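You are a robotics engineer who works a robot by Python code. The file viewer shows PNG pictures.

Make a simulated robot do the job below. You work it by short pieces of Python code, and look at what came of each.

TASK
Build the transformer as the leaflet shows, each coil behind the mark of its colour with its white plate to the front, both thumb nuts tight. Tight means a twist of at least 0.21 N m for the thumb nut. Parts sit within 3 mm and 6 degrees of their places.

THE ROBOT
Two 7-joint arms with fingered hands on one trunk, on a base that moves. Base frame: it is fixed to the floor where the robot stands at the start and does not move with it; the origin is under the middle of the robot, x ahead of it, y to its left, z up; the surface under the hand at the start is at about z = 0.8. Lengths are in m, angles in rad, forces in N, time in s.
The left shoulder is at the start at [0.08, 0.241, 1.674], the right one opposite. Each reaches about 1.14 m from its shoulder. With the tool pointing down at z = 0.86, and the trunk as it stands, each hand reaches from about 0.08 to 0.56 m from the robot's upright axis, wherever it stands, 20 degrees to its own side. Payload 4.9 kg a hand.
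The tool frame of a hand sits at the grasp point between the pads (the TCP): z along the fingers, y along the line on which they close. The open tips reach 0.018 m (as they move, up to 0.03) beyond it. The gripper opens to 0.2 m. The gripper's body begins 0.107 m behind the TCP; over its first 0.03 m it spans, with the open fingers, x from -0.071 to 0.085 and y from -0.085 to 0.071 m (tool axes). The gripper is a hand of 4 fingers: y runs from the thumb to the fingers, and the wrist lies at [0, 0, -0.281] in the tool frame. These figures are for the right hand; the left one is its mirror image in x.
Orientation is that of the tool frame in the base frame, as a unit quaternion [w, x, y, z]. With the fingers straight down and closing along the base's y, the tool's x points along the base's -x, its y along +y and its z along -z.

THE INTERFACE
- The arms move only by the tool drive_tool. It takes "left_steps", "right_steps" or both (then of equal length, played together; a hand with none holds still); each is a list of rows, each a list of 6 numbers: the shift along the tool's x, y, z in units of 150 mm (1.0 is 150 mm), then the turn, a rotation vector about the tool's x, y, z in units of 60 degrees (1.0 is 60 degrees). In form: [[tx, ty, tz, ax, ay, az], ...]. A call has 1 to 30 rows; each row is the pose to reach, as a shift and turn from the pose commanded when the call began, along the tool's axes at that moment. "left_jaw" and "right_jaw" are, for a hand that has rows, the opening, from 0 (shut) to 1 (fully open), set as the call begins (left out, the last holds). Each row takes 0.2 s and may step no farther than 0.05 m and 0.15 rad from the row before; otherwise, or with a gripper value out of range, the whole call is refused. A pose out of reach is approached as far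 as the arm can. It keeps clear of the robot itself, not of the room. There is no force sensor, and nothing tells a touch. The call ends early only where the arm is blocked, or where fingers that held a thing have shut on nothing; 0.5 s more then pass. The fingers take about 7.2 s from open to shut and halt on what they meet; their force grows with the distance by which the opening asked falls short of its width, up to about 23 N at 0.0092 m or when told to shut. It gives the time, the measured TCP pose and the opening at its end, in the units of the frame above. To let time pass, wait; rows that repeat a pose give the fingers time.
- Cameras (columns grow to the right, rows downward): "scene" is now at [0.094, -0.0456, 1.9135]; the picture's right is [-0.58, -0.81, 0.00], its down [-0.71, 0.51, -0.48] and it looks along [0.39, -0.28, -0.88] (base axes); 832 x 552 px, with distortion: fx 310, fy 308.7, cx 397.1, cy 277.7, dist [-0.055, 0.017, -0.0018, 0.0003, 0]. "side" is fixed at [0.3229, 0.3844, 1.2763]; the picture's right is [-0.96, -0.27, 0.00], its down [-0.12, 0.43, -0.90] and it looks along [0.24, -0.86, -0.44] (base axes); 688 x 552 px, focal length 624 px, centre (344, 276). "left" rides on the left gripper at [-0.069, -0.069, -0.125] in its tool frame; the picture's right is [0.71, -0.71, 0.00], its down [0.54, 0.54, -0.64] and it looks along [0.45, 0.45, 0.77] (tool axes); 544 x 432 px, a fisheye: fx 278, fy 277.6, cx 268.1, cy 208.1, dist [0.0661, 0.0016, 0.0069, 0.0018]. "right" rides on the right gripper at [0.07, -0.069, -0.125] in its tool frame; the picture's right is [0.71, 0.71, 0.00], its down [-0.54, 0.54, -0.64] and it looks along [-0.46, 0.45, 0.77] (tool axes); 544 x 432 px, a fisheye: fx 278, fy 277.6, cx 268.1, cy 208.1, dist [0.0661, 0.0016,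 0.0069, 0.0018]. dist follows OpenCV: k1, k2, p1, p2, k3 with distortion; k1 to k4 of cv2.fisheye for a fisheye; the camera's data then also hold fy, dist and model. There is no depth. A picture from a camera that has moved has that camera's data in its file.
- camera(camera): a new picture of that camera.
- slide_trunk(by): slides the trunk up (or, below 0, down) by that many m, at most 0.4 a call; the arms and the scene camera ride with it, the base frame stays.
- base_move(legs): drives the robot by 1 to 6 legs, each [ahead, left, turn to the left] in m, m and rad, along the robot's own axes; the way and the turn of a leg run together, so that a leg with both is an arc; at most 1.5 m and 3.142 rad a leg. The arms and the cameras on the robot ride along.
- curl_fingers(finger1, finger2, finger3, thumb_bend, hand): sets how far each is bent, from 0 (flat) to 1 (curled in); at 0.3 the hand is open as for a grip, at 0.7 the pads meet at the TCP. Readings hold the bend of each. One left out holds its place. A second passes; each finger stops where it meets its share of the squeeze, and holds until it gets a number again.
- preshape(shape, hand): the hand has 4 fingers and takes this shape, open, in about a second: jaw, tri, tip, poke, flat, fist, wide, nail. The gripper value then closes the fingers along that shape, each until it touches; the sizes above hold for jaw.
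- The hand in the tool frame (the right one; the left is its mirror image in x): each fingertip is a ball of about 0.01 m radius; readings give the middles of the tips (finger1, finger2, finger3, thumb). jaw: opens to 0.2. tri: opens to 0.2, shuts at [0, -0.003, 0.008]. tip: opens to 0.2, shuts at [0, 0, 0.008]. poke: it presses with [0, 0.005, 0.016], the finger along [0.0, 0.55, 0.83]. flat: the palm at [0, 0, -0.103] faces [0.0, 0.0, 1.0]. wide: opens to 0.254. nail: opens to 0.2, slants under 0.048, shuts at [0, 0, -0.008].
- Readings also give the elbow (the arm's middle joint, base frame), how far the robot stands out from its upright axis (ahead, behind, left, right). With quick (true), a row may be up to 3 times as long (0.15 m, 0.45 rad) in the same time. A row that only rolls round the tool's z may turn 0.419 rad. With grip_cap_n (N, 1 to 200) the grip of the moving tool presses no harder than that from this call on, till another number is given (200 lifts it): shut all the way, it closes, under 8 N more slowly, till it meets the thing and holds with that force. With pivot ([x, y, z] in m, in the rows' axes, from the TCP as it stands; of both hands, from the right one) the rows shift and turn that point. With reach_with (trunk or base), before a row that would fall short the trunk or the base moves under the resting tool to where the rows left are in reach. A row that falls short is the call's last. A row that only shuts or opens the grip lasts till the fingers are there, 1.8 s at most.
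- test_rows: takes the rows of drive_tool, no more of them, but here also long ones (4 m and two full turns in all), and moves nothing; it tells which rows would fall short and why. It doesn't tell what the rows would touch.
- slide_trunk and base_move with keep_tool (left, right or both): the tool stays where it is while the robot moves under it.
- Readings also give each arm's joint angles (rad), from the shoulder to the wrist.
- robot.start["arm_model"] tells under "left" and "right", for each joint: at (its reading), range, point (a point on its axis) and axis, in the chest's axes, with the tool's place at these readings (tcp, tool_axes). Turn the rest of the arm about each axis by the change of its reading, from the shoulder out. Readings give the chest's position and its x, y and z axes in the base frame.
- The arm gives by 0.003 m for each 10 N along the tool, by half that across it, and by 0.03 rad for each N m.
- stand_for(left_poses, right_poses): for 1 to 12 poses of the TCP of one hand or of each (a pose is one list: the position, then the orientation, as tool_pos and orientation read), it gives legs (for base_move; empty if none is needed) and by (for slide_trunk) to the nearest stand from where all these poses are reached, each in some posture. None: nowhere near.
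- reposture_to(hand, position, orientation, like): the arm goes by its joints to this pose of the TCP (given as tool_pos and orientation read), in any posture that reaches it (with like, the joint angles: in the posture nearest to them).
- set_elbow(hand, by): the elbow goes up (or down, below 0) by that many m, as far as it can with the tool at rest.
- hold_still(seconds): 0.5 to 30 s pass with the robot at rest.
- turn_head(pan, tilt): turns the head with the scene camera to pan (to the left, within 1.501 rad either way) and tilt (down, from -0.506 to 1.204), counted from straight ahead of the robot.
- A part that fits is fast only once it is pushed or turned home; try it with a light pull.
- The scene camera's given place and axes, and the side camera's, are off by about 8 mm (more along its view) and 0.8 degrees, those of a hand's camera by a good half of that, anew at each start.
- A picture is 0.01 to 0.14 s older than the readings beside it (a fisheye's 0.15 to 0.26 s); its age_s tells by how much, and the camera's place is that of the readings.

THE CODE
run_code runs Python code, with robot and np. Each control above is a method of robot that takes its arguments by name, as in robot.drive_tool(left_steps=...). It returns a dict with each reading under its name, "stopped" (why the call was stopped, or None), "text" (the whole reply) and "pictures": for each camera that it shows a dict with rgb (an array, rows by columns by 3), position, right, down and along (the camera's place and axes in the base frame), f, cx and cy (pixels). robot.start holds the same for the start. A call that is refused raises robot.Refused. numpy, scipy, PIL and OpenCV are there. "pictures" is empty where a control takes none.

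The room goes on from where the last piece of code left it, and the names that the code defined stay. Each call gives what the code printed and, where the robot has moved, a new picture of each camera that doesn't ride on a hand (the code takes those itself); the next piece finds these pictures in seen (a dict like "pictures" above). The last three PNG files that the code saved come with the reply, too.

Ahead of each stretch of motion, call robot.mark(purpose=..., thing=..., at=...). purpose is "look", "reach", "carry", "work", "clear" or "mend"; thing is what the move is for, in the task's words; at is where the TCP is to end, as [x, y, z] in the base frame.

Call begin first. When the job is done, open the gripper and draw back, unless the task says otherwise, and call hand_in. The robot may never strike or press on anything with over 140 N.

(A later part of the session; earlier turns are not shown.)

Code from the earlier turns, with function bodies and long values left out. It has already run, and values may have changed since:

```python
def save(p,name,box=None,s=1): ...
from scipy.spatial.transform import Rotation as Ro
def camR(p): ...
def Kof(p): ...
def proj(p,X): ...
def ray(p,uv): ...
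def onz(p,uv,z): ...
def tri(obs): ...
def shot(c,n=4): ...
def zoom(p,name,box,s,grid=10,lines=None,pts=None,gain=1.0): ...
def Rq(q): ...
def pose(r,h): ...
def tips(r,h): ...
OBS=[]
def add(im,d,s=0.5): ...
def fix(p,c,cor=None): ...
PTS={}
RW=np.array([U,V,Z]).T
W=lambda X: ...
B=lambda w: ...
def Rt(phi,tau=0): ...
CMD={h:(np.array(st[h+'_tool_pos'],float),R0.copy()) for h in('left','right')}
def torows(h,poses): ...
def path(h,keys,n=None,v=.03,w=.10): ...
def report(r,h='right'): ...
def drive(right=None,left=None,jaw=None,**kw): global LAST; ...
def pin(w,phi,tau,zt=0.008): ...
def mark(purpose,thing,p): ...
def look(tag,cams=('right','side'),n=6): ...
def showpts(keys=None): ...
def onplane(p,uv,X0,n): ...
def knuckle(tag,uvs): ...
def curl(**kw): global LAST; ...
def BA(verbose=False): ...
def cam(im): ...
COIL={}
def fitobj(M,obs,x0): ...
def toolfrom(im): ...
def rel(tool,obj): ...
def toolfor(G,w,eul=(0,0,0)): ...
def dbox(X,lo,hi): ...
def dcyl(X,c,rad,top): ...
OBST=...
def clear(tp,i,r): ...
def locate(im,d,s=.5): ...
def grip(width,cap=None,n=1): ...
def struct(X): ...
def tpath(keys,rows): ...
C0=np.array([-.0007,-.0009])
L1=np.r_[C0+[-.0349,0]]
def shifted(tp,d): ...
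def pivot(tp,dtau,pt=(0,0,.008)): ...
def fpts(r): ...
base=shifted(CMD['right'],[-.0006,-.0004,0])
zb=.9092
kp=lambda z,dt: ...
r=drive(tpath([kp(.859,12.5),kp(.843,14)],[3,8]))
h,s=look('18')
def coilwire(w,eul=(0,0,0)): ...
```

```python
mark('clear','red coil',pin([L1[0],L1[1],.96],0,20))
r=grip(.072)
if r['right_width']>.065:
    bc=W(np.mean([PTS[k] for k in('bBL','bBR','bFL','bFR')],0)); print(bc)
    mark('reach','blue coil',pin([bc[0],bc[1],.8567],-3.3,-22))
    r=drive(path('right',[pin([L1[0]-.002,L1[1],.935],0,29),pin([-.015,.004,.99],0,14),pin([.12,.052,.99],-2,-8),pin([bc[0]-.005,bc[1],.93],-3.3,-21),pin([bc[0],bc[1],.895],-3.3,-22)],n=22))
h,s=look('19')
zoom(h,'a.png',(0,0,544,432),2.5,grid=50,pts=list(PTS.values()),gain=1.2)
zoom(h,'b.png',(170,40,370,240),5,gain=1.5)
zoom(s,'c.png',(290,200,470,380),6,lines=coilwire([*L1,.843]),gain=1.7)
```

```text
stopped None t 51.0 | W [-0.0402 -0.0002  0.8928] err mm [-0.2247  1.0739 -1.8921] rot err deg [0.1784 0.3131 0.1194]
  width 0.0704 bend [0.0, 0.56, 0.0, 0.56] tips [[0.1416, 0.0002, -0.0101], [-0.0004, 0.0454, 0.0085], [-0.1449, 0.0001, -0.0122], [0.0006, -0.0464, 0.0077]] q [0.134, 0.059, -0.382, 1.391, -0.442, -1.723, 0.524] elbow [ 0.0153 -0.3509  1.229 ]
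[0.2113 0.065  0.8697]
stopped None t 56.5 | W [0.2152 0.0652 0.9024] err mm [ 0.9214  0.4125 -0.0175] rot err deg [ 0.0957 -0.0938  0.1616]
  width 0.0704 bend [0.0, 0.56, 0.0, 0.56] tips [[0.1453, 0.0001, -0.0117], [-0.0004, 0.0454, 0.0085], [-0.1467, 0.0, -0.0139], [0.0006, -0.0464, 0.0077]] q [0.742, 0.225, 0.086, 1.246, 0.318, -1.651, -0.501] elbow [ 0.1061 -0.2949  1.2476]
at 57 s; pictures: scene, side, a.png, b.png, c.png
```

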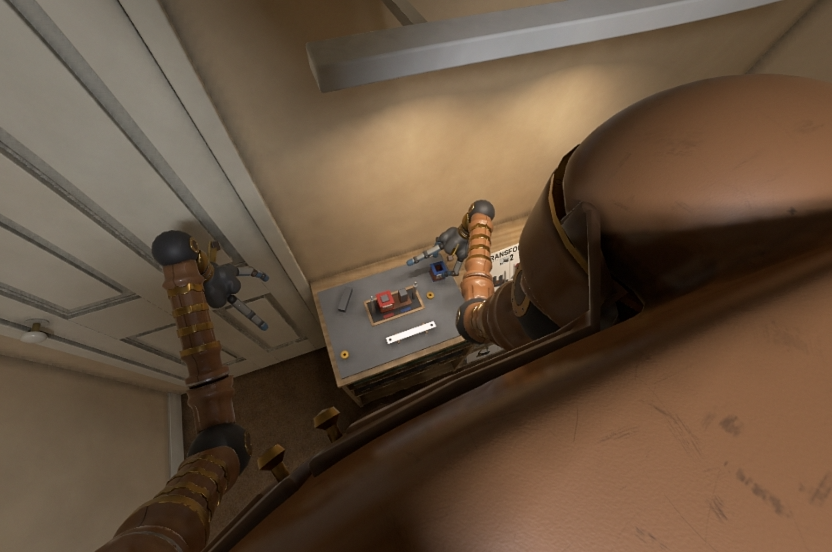

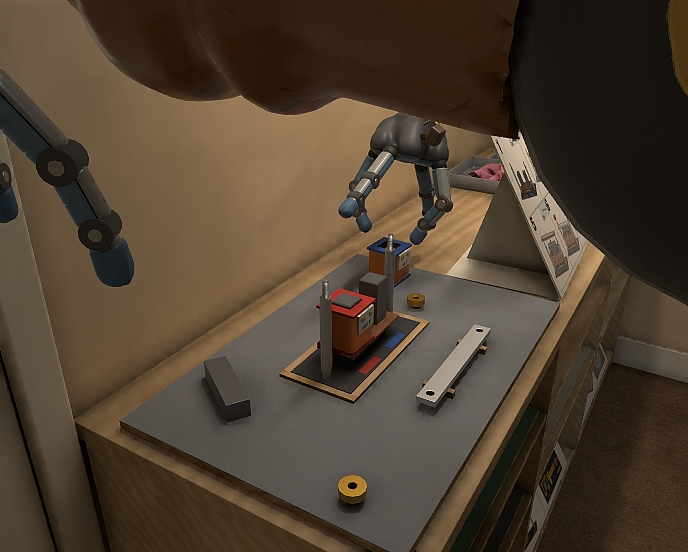

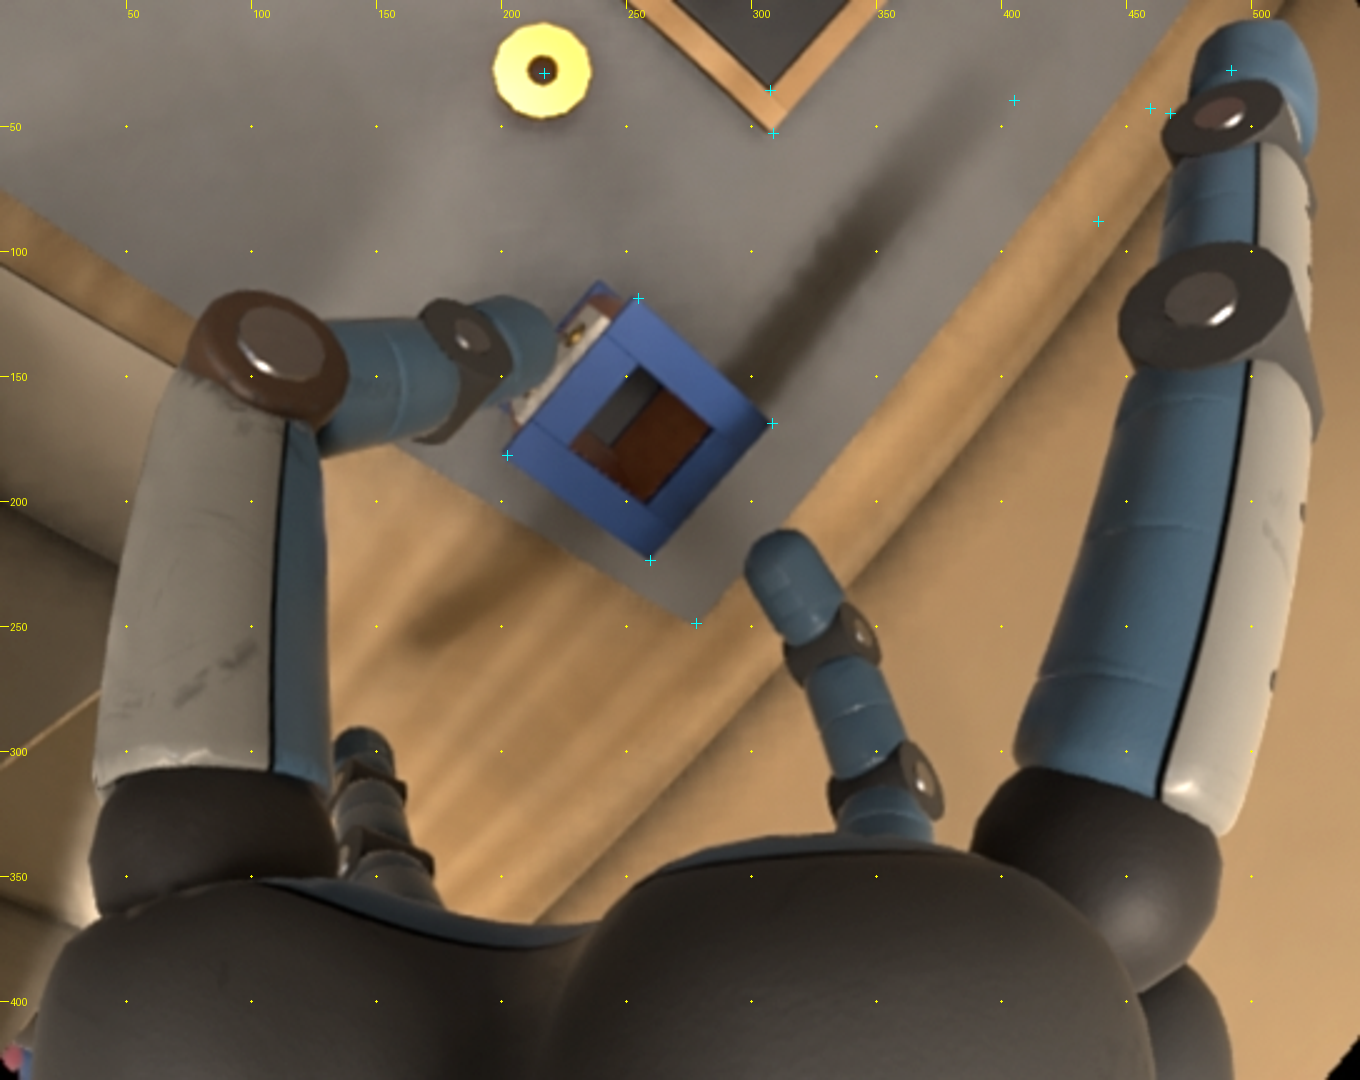

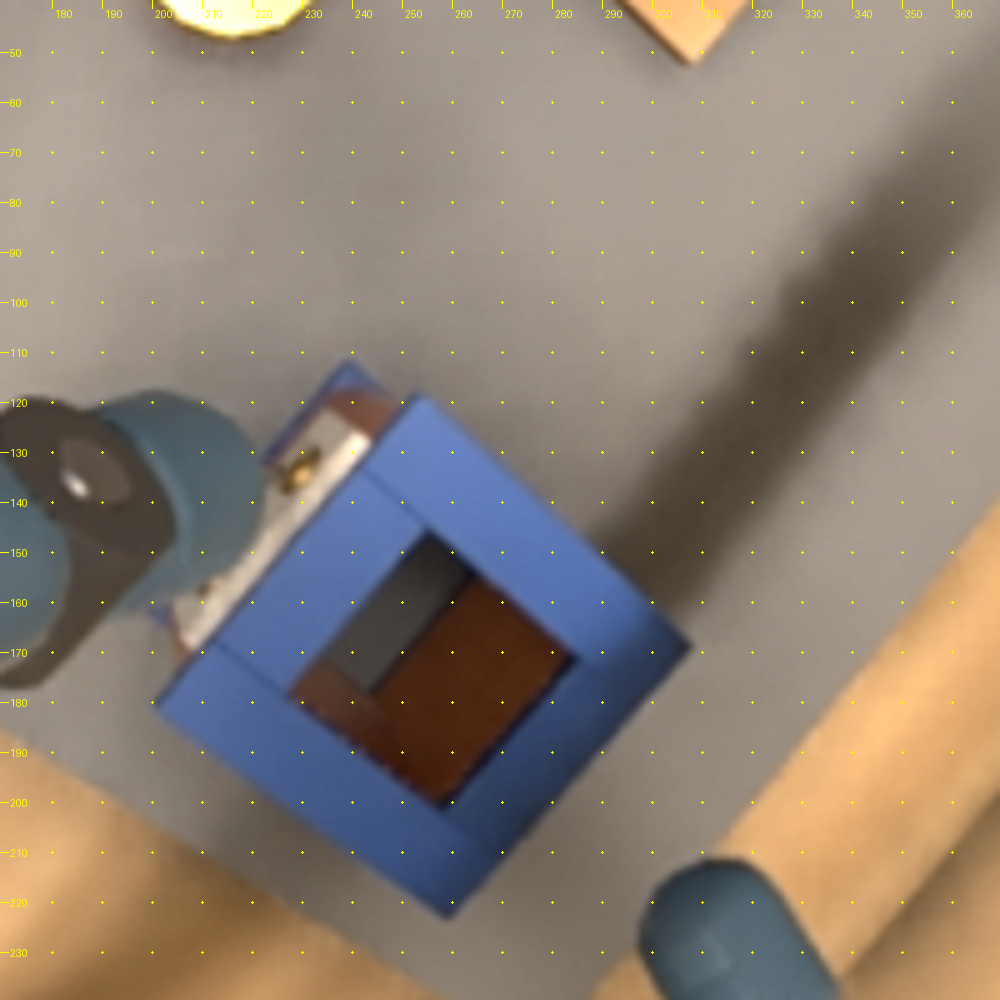

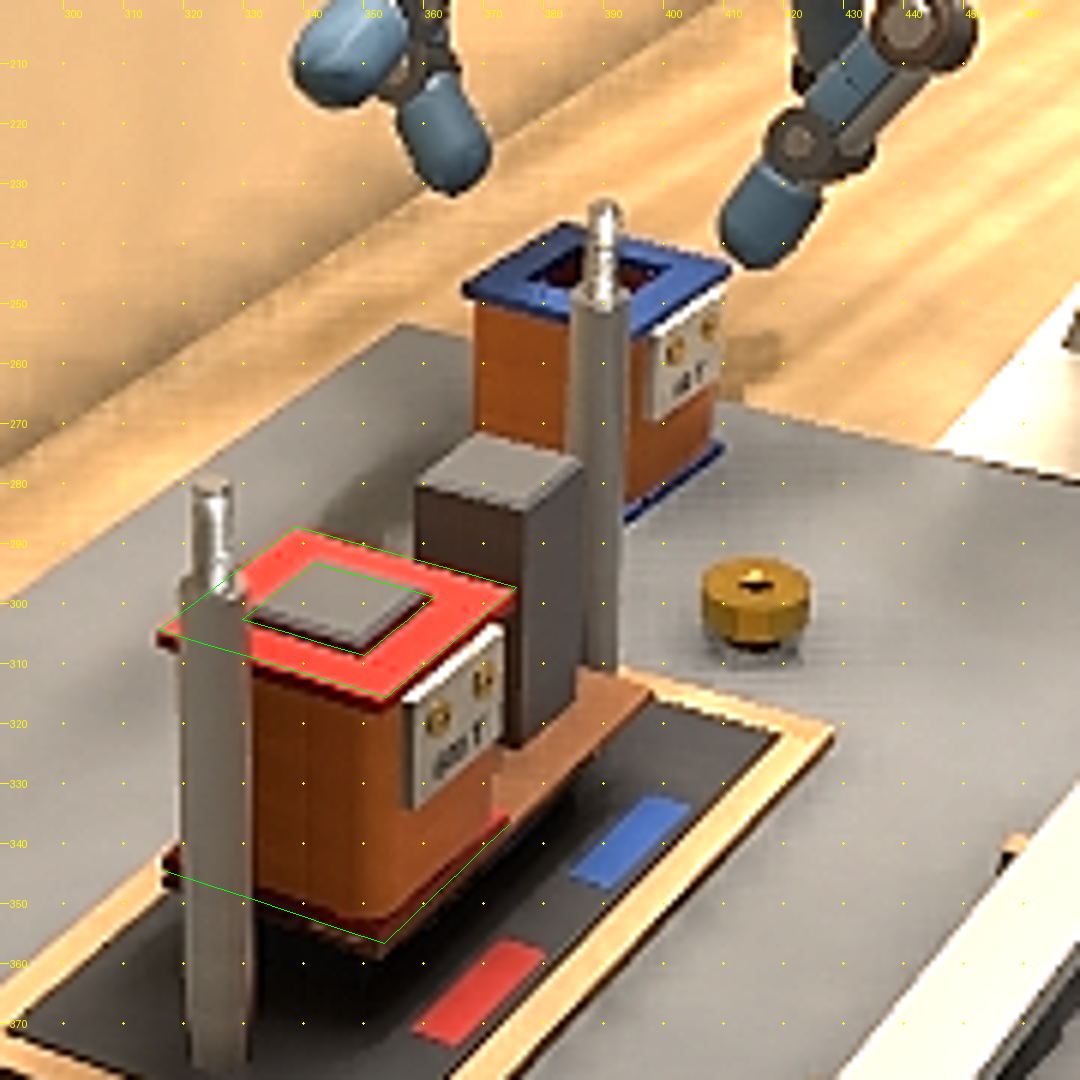

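```python
locate('right19',dict(bFL=(253.3,117.7),bFR=(200.8,181.3),bBR=(258.8,223.7),bBL=(308.3,168.7),oBR=(308,53),iBR=(307.5,35.3),nutB=(216.3,27.6),mBR=(277.3,249)))
o19=dict(tFL=(253.3,117.7),tFR=(200.8,181.3),tBR=(258.8,223.7),tBL=(308.3,168.7),hFL=(255.2,145),hFR=(226.3,178.7),hBR=(258.3,202),hBL=(285.7,171.3),bFL=(239.2,111.2))
ob=fitobj(COIL,[('right19',o19,1)],np.array([.21,.06,.81,0,0,0]))
print(W(toolfrom('right19')[0])-W(CMD['right'][0]))
print('table z?',[proj(cam('side0'),PTS['mBL']-[0,0,d])[0] for d in(.008,.01,.012)])
gp=pin([.2112,.0645,.8567],-3.2,-22)
r=drive(path('right',[gp],n=6))
if not r['stopped'] and np.linalg.norm(pose(r,'right')[0]-gp[0])<.003:
    r=grip(.042,14,13)
    h,s=look('20')
    zoom(h,'b.png',(170,80,370,280),5,pts=list(tips(r,'right')),gain=1.6)
    zoom(s,'c.png',(330,180,470,310),8,pts=list(tips(r,'right')),gain=1.8)
```

```text
jit [ 0.503   0.1228  0.833   0.1332  0.7763 -0.5072] res [ 0.5  0.8  0.4 -0.1 -0.1 -0.2 -0.6 -0.2  0.2 -0.7 -0.3 -0.1 -0.   0.5  0.1 -0. ]
obj W [0.2112 0.0661 0.8111] deg [ 0.7533  0.2064 -3.1348] res [ 0.4  0.5 -0.5  0.2  0.5  0.1  0.3 -0.  -0.2 -0.   0.4 -0.6 -0.3 -0.1 -0.5 -0.1 -0.  -0. ]
[ 0.0009  0.0014 -0.0016]
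table z? [array([119.8488, 425.2697]), array([120.1243, 426.6545]), array([120.399 , 428.0358])]
stopped None t 58.0 | W [0.2134 0.0649 0.8628] err mm [-0.7555  0.6163 -1.3175] rot err deg [ 0.0081 -0.0232  0.0793]
  width 0.0704 bend [0.0, 0.56, 0.0, 0.56] tips [[0.1453, 0.0001, -0.0117], [-0.0004, 0.0454, 0.0085], [-0.1467, 0.0, -0.0139], [0.0006, -0.0464, 0.0077]] q [0.744, 0.253, 0.089, 1.114, 0.314, -1.553, -0.538] elbow [ 0.1134 -0.2817  1.2499]
stopped None t 61.4 | W [0.2134 0.0648 0.8623] err mm [-0.8249  0.4931 -1.8175] rot err deg [ 0.0958 -0.0937  0.0616]
  width 0.0549 bend [0.26, 0.6, 0.26, 0.59] tips [[0.1153, -0.0006, 0.0053], [0.0001, 0.0355, 0.0063], [-0.1153, 0.0, 0.0072], [-0.0005, -0.0356, 0.007]] q [0.744, 0.251, 0.089, 1.115, 0.314, -1.552, -0.538] elbow [ 0.1134 -0.2817  1.2499]
at 61 s; pictures: scene, side, b.png, c.png
```

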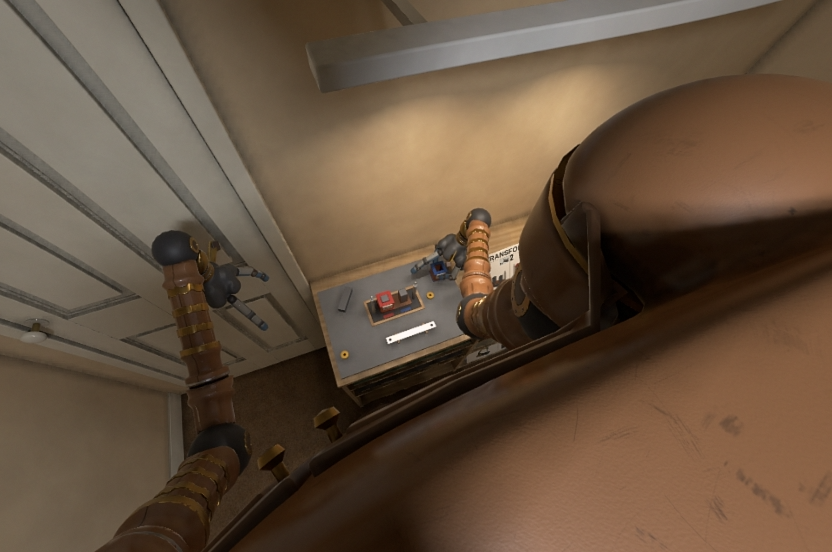

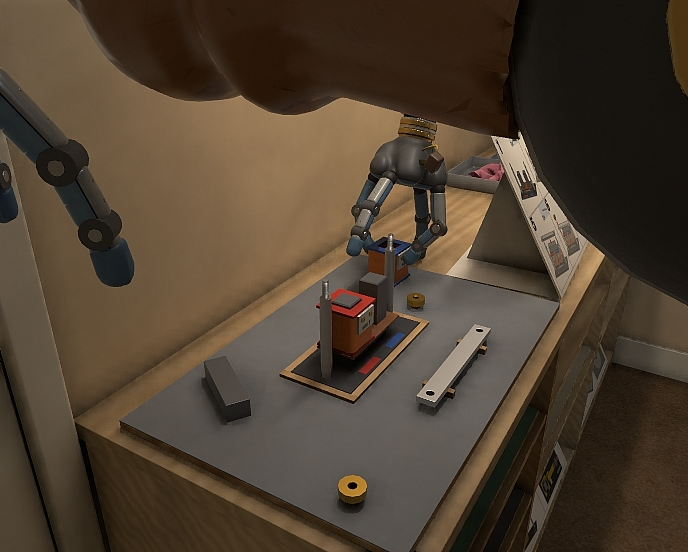

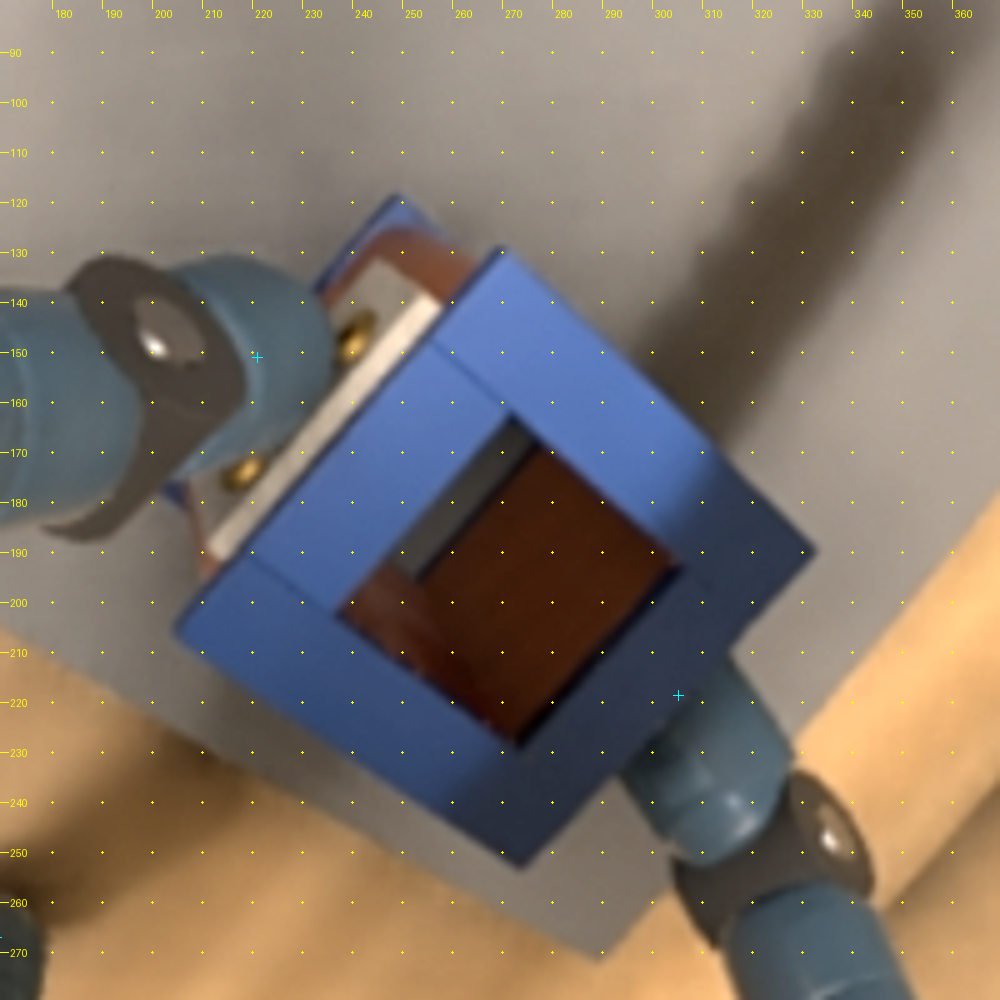

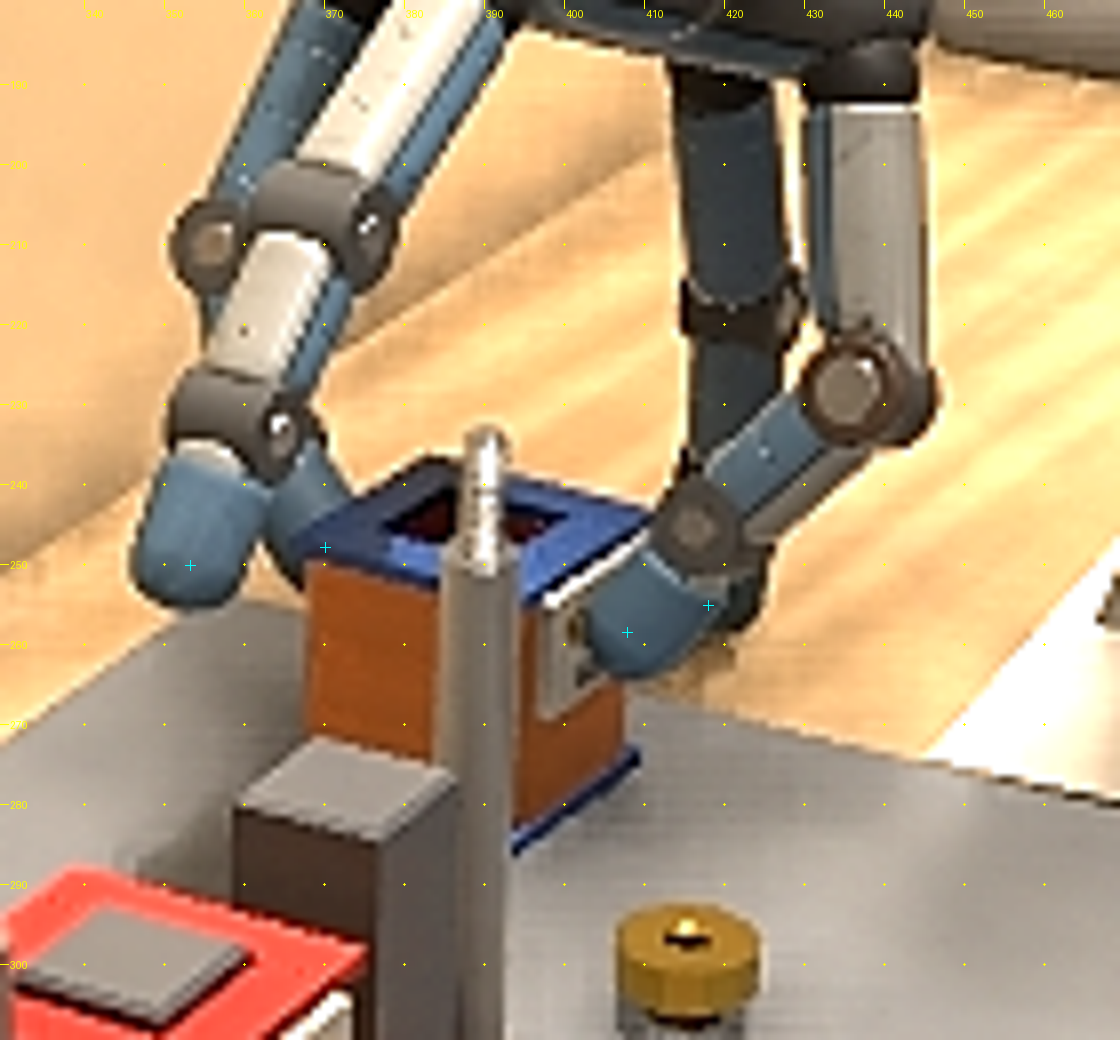

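```python
locate('right20',dict(bFL=(270,128),bFR=(204,206.3),bBR=(273.7,254),bBL=(333.3,189.5),mBR=(289.3,272.3)),1.0)
OBS[:]=[o for o in OBS if o[0]!='right20']
o20=dict(tFL=(270,128),tFR=(204,206.3),tBR=(273.7,254),tBL=(333.3,189.5),hFL=(272.2,162),hFR=(236,202.5),hBR=(273.5,229.7),hBL=(307,193.2),bFL=(248.7,117.7),bFR=(201.3,177.7))
ob=fitobj(COIL,[('right20',o20,1)],np.array([.21,.06,.81,0,0,0]))
G=rel(toolfrom('right20'),ob); print(G)
nB=W(PTS['nutB']); OBST['nutB']=lambda X:dcyl(X,nB[:2],.015,nB[2])
OBST['red']=lambda X:dbox(X,[-.0626,-.028,.8],[-.0086,.026,.901]); OBST['frame']=lambda X:dbox(X,[-.109,-.055,.8],[.1075,.053,.8175])
L2=C0+[.0349,0]
def endpose(z,dt,yaw,roll):
    tp=pivot(toolfor(G,[*L2,z]),dt); c=tp[0]+tp[1][:,2]*.007
    D=RW@Ro.from_euler('xz',[roll,yaw],degrees=True).as_matrix()@RW.T
    return c+D@(tp[0]-c),D@tp[1]
for dt in(-2,-3,-4,-5,-6):
  for yaw,roll in((2.5,0),(2.5,3.5),(3,5)):
    tp=endpose(.844,dt,yaw,roll); print(dt,yaw,roll,clear(tp,0,.1153),clear(tp,2,.1153))
mark('carry','blue coil',endpose(.844,-4,0,0))
r=drive(path('right',[pin([.2112,.0645,.885],-3.2,-22)],n=5))
h,s=look('21')
zoom(h,'b.png',(170,80,370,280),5,gain=1.6)
```

```text
jit [ 0.4009 -0.2997  0.3673  0.4104  0.3482 -0.0423] res [ 0.4  0.9  0.7 -0.1 -0.2 -0.5 -0.4 -0.7  0.2 -0.2]
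obj W [0.212  0.067  0.8109] deg [ 1.4008 -0.3652 -3.2227] res [ 0.2  0.7 -0.1  0.2  0.7  0.6  0.7 -0.1 -0.9 -0.3  0.2 -0.3  0.1 -0.1 -0.3 -0.3  0.2  1.2 -0.7 -1.5]
(array([-0.0169,  0.0012,  0.0483]), array([[-0.9252,  0.0071,  0.3793],
       [-0.0027,  0.9997, -0.0252],
       [-0.3794, -0.0244, -0.9249]]))
-2 2.5 0 {'postL': -0.6, 'leg1': 29.0, 'red': 26.8} {'mat': 20.7, 'nutB': 4.8}
-2 2.5 3.5 {'postL': 0.6, 'leg1': 28.9, 'red': 26.8} {'mat': 20.7, 'nutB': 5.7}
-2 3 5 {'postL': 1.9, 'leg1': 28.8, 'red': 26.7} {'mat': 20.8, 'nutB': 6.7}
-3 2.5 0 {'postL': 0.2, 'red': 28.4} {'mat': 18.8, 'nutB': 3.0, 'frame': 28.8}
-3 2.5 3.5 {'postL': 1.4, 'red': 28.4} {'mat': 18.9, 'nutB': 4.2, 'frame': 28.8}
-3 3 5 {'postL': 2.6, 'leg1': 29.9, 'red': 28.3} {'mat': 18.9, 'nutB': 5.3, 'frame': 28.7}
-4 2.5 0 {'postL': 1.1} {'mat': 17.0, 'nutB': 1.4, 'frame': 27.1}
-4 2.5 3.5 {'postL': 2.3} {'mat': 17.0, 'nutB': 2.7, 'frame': 27.0}
-4 3 5 {'postL': 3.4, 'red': 29.9} {'mat': 17.1, 'nutB': 4.1, 'frame': 27.0}
-5 2.5 0 {'postL': 2.0} {'mat': 15.2, 'nutB': -0.2, 'frame': 25.4}
-5 2.5 3.5 {'postL': 3.1} {'mat': 15.2, 'nutB': 1.5, 'frame': 25.3}
-5 3 5 {'postL': 4.3} {'mat': 15.3, 'nutB': 3.0, 'frame': 25.2}
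-6 2.5 0 {'postL': 2.9} {'mat': 13.4, 'nutB': -1.6, 'frame': 23.7}
-6 2.5 3.5 {'postL': 4.0} {'mat': 13.4, 'nutB': 0.4, 'frame': 23.6}
-6 3 5 {'postL': 5.2} {'mat': 13.5, 'nutB': 2.1, 'frame': 23.5}
stopped None t 62.7 | W [0.2131 0.0651 0.8914] err mm [-1.0982  0.7282 -1.0175] rot err deg [ 0.0958 -0.0937  0.0616]
  width 0.0548 bend [0.26, 0.6, 0.26, 0.59] tips [[0.1153, -0.0006, 0.0053], [0.0001, 0.0355, 0.0063], [-0.1153, 0.0, 0.0072], [-0.0005, -0.0356, 0.007]] q [0.738, 0.229, 0.091, 1.218, 0.316, -1.627, -0.508] elbow [ 0.1086 -0.2906  1.2487]
at 63 s; pictures: scene, side, b.png
```

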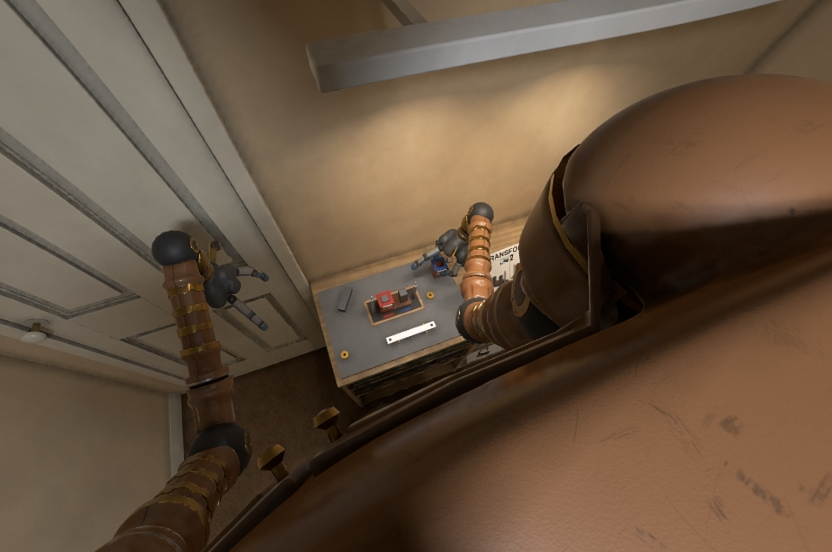

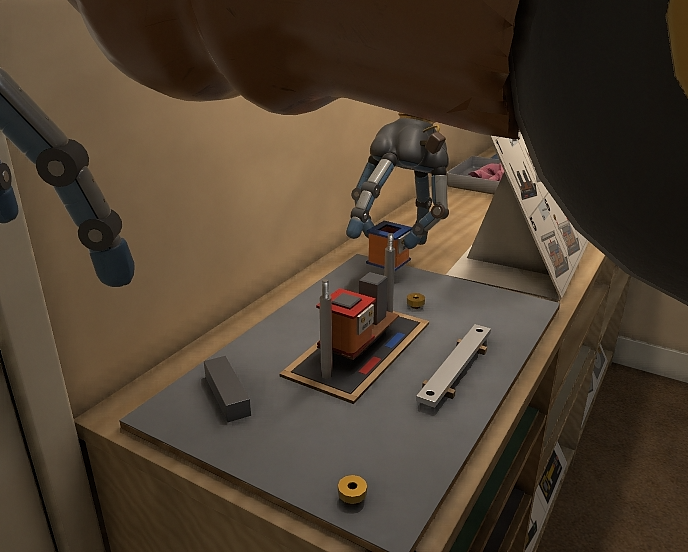

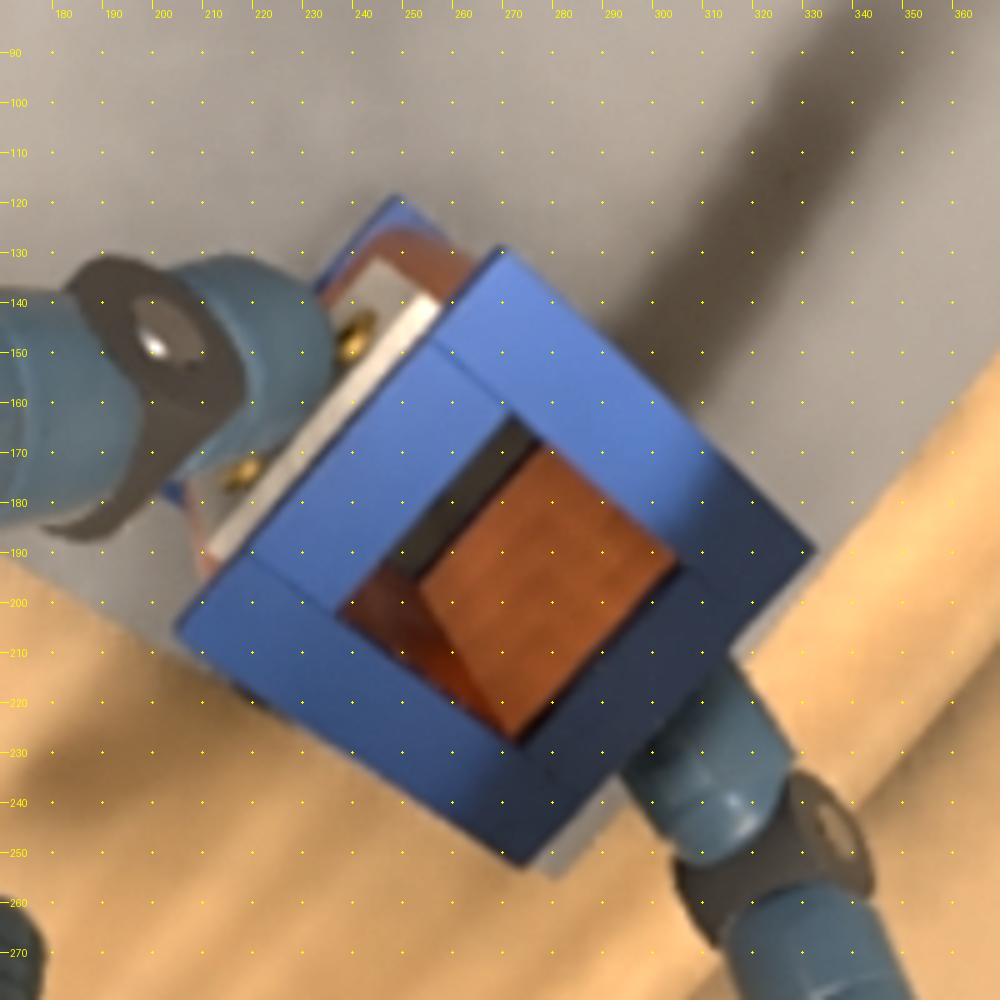

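```python
G=rel(toolfrom('right20'),(B([.2114,.0655,.8115]),RW@Ro.from_euler('xyz',[.4,0,-3.2],degrees=True).as_matrix()))
r=drive(path('right',[toolfor(G,[.175,.068,.912],(0,0,-2.5)),toolfor(G,[.075,.064,.932],(0,0,-.5)),toolfor(G,[L2[0]+.001,.035,.93]),toolfor(G,[L2[0],L2[1]+.003,.923]),toolfor(G,[*L2,.91])],n=17))
h,s=look('22')
zoom(h,'a.png',(0,0,544,432),2.5,grid=50,pts=list(PTS.values()),gain=1.3)
zoom(h,'b.png',(130,20,400,290),4.6,gain=1.5)
zoom(s,'c.png',(310,190,430,325),8,pts=list(tips(r,'right')),gain=2)
```

```text
stopped None t 66.6 | W [ 0.0363 -0.0017  0.9605] err mm [-0.7317 -1.5128 -0.0785] rot err deg [0.2518 0.1014 0.0309]
  width 0.0548 bend [0.26, 0.6, 0.26, 0.59] tips [[0.1153, -0.0006, 0.0053], [0.0001, 0.0355, 0.0063], [-0.1153, 0.0, 0.0072], [-0.0005, -0.0356, 0.007]] q [0.522, -0.07, -0.007, 1.737, 0.377, -1.751, -0.195] elbow [ 0.041  -0.4027  1.2265]
at 67 s; pictures: scene, side, a.png, b.png, c.png
```

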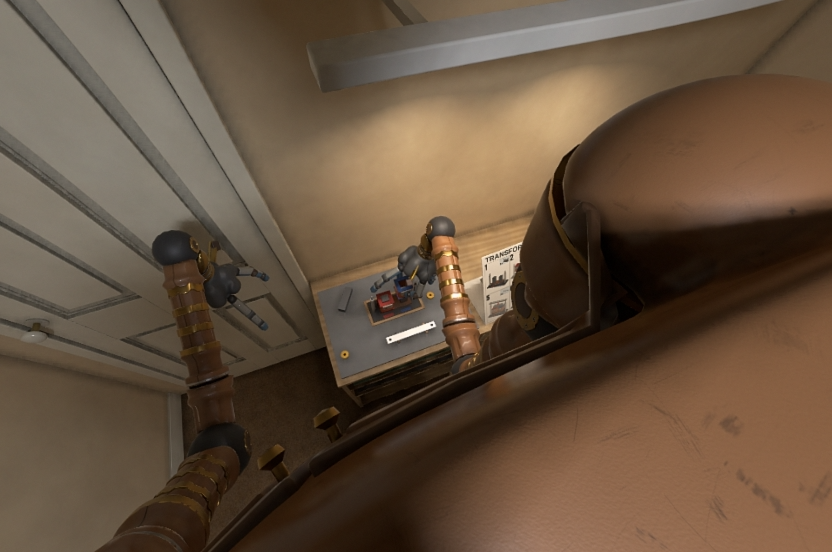

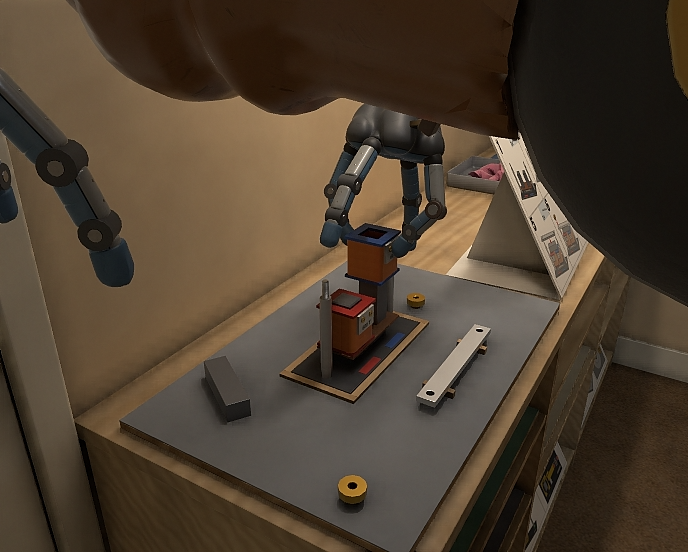

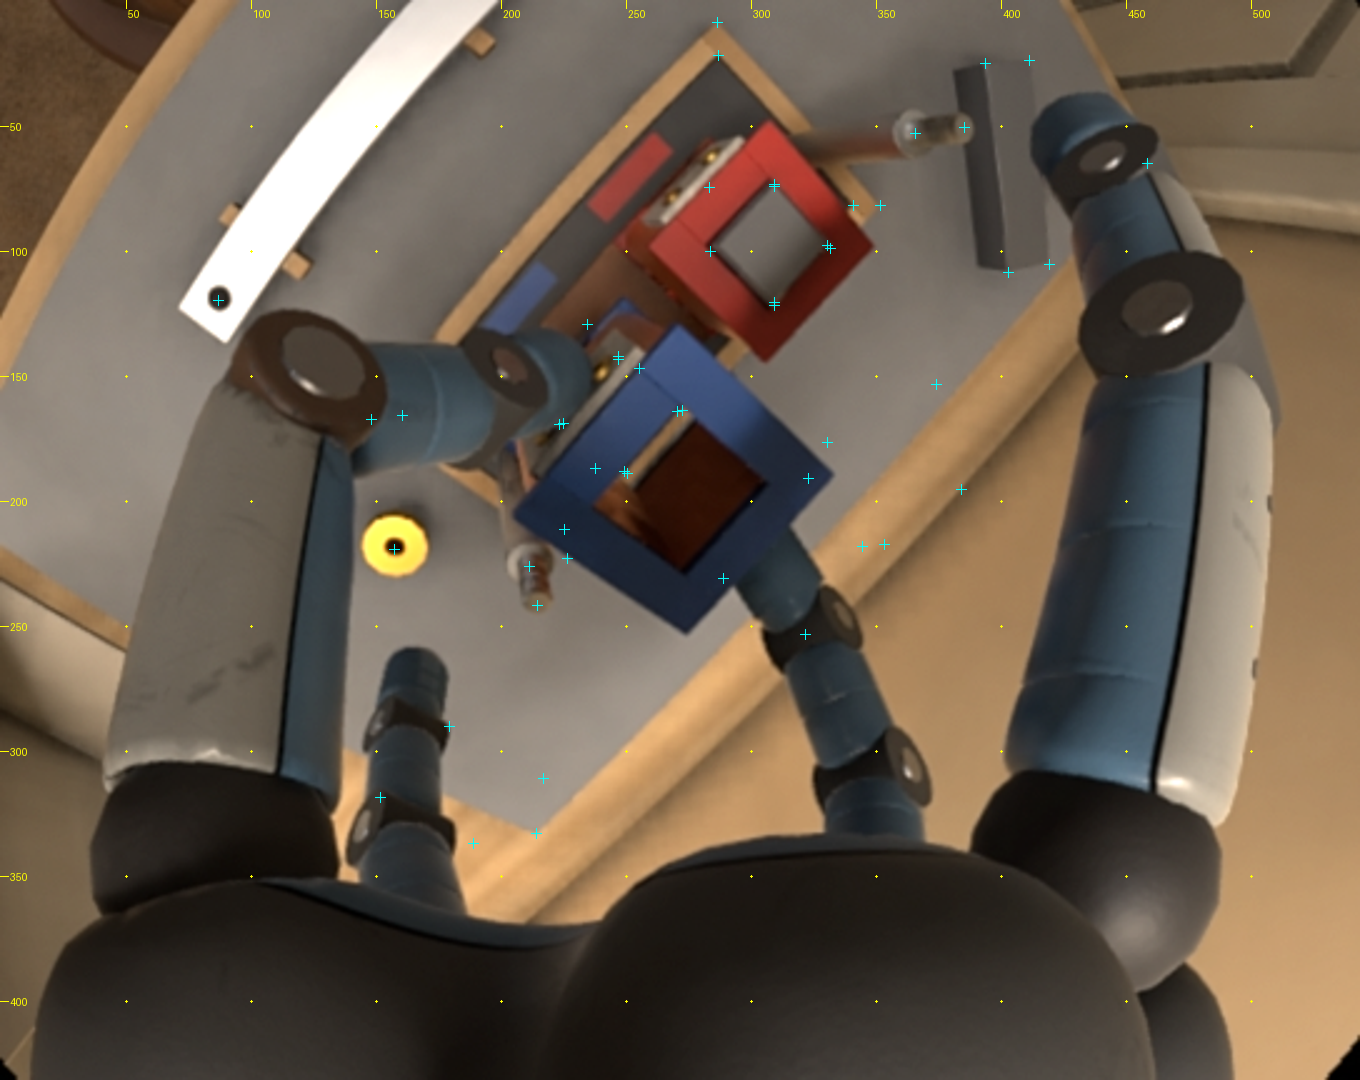

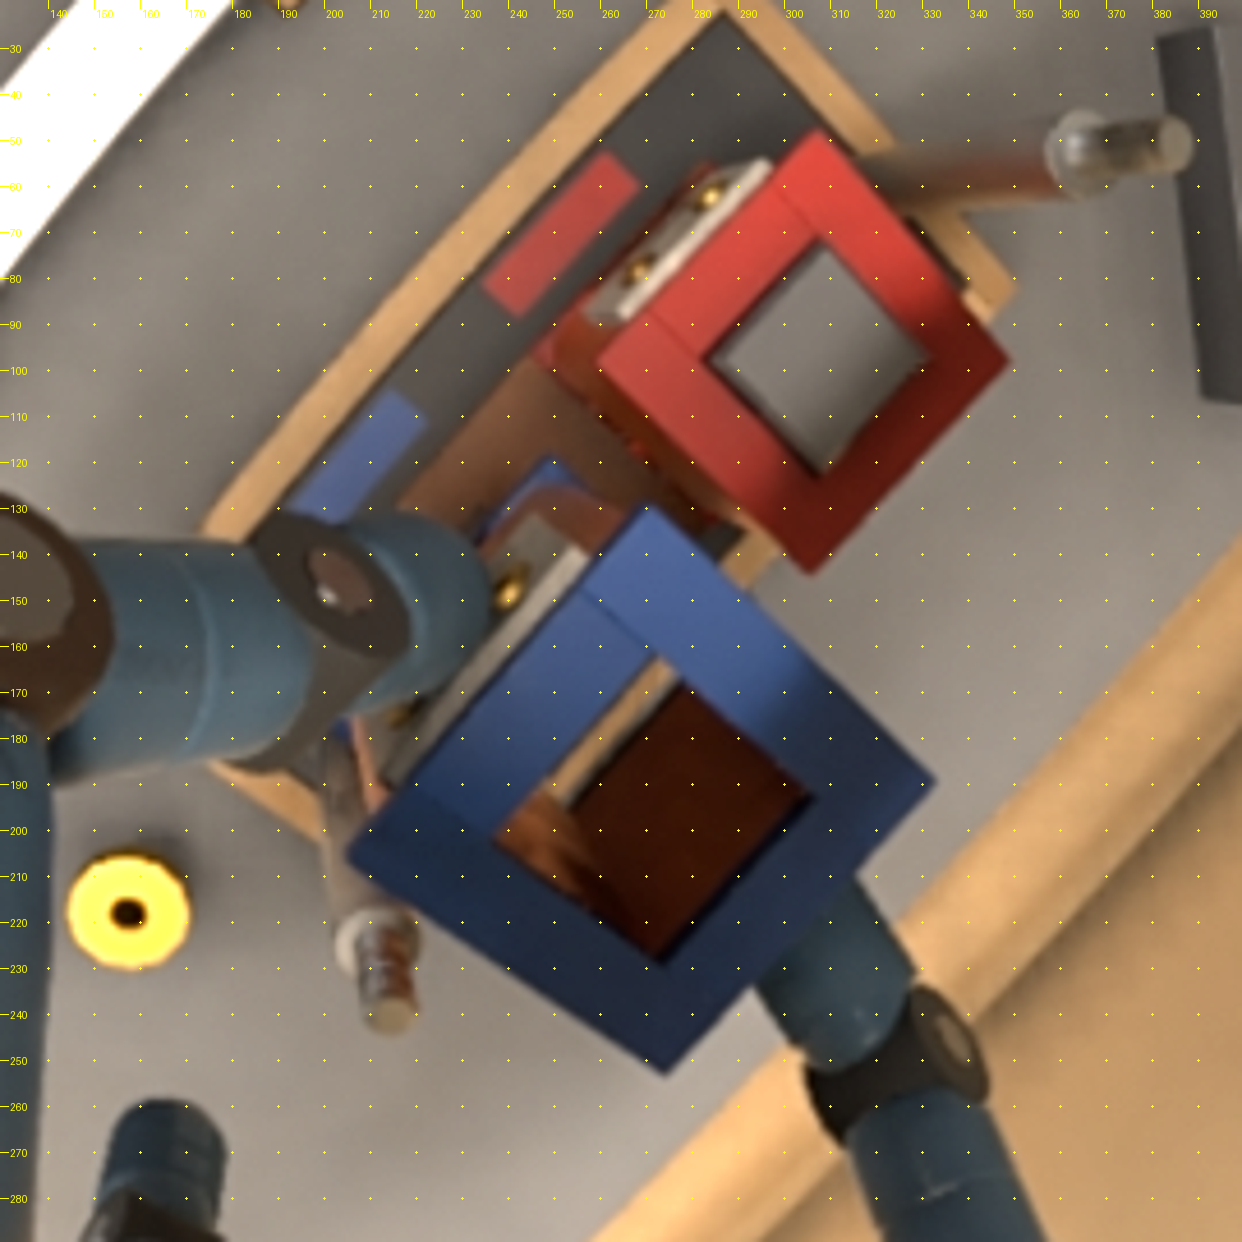

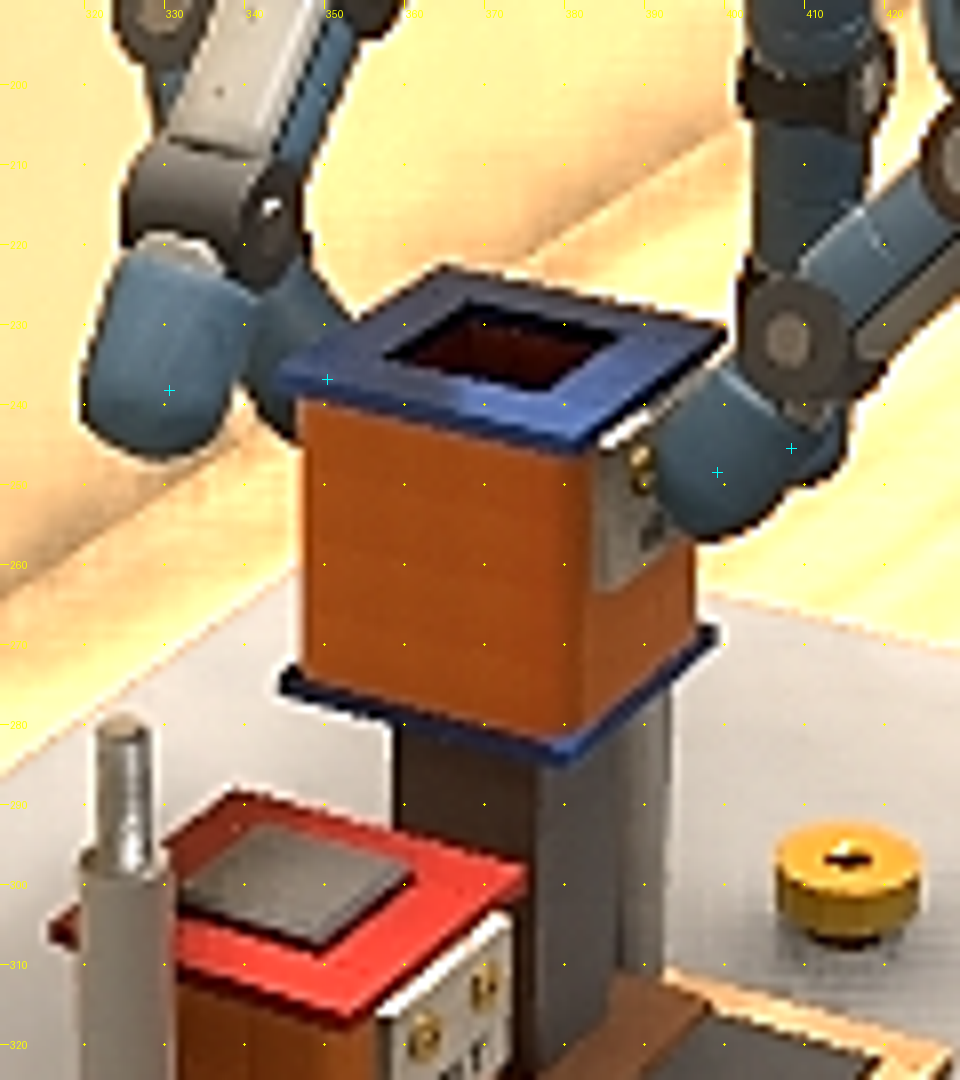

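```python
locate('right22',dict(iFL=(286.8,21),oBL=(350.7,82),pL=(384.8,50.5),sL=(364.8,52.7),t1FL=(308.7,73.7),t1BL=(329.7,97),t1BR=(308.5,120.5),nutB=(157.3,218.1),pR=(214.6,240.6),sR=(211.6,224.7),hR=(87.2,118.8),y2=(393.3,25)))
o22=dict(tFL=(270,128.2),tFR=(204,206),tBR=(274,253.9),tBL=(333.3,189.3),hFL=(272.2,161.7),hFR=(236,202),hBR=(273.3,229.7),hBL=(307,193),bFL=(248.8,118))
s22=dict(tFL=(381,243.5),tBL=(343.5,235.5),tBR=(365,222.2),tFR=(400.6,230),hFL=(377.5,238.7),hBL=(356.7,234.2),hBR=(368,226.8),hFR=(388,231.2),bFL=(380,285.5),bBL=(344.3,276.2),bFR=(399.3,270))
ob=fitobj(COIL,[('right22',o22,1)],np.array([.03,0,.9,0,0,0]))
ob=fitobj(COIL,[('side22',s22,1)],np.array([.03,0,.9,0,0,0]))
ob=fitobj(COIL,[('right22',o22,1),('side22',s22,1)],np.array([.03,0,.9,0,0,0]))
print(L2, W(toolfrom('right22')[0]),W(CMD['right'][0]))
fitobj(COIL,[('right22',dict(tFL=(307,47),tFR=(259,98),tBR=(305.5,144.8),tBL=(349.3,98)),1),('side22',dict(tFL=(353,316),tBR=(338.5,287.7),tFR=(375.6,297.8),tBL=(315.5,304.7)),1)],np.array([-.03,0,.84,0,0,0]))
```

```text
jit [ 0.0909  0.4922 -0.742  -0.7459  0.7548 -0.4562] res [-0.1  0.5  0.4 -0.4 -0.3 -0.1  0.4  0.   0.3  0.   0.2  0.1  0.3 -0.4  0.   0.5 -0.4 -0.1 -0.3  0.2 -0.   0.2 -0.2 -0.3]
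obj W [0.0344 0.0016 0.9084] deg [ 0.7206 -0.164  -0.1558] res [ 0.6  0.3 -0.2  0.2 -0.   0.3  0.5  0.  -0.7 -0.1  0.2 -0.1  0.  -0.4 -0.4 -0.2 -0.   0.1]
obj W [0.0382 0.0029 0.9077] deg [-0.6236  0.0059 -0.5517] res [-0.   0.3  0.3 -0.1 -0.3  0.1  0.1 -0.2 -0.5 -0.2  0.4 -0.1  0.3  0.2 -0.3 -0.1  0.1  0.1 -0.2  0.   0.   0. ]
obj W [0.0344 0.0009 0.9094] deg [ 0.2639 -0.2719 -0.2449] res [ 1.1  0.2 -0.3  0.6  0.1  0.7  0.9  0.2 -0.3 -0.1  0.3  0.2  0.2 -0.1 -0.  -0.1 -0.4 -0.4  0.7  1.   0.6  0.  -0.  -0.1  0.7  0.2  0.1  0.3  0.8
  0.1  0.6  0.2  0.3  0.2  0.3  0.9 -0.4  0.2  0.1  0.4]
[ 0.0342 -0.0009] [0.037  0.0012 0.9596] [ 0.0371 -0.0002  0.9606]
obj W [-0.0354 -0.0015  0.8421] deg [-0.8052 -0.1453 -0.8329] res [ 0.5  0.1 -0.4  0.1  0.4  0.4  0.3 -0.1  0.4  0.2  0.6  0.2 -0.1  0.   0.3  0.4]
at 67 s; pictures: none, as the robot has not moved
```

```python
base=shifted(CMD['right'],[-.0002,-.0017,0]); zb=.9094
r=drive(tpath([shifted(base,[0,0,-.002]),shifted(base,[0,0,-.014]),shifted(base,[0,0,.876-zb])],[3,7,11]))
h,s=look('23')
zoom(h,'b.png',(130,0,460,290),4,gain=1.5)
zoom(s,'c.png',(300,210,440,345),7,pts=list(tips(r,'right')),gain=2)
```

```text
stopped None t 69.2 | W [ 0.0362 -0.0007  0.927 ] err mm [-0.7045  1.1772 -0.1785] rot err deg [0.2518 0.1014 0.0309]
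  width 0.0548 bend [0.26, 0.6, 0.26, 0.59] tips [[0.1153, -0.0006, 0.0053], [0.0001, 0.0355, 0.0063], [-0.1153, 0.0, 0.0072], [-0.0005, -0.0356, 0.007]] q [0.52, -0.068, -0.003, 1.655, 0.372, -1.677, -0.225] elbow [ 0.041  -0.4027  1.2265]
at 69 s; pictures: scene, side, b.png, c.png
```

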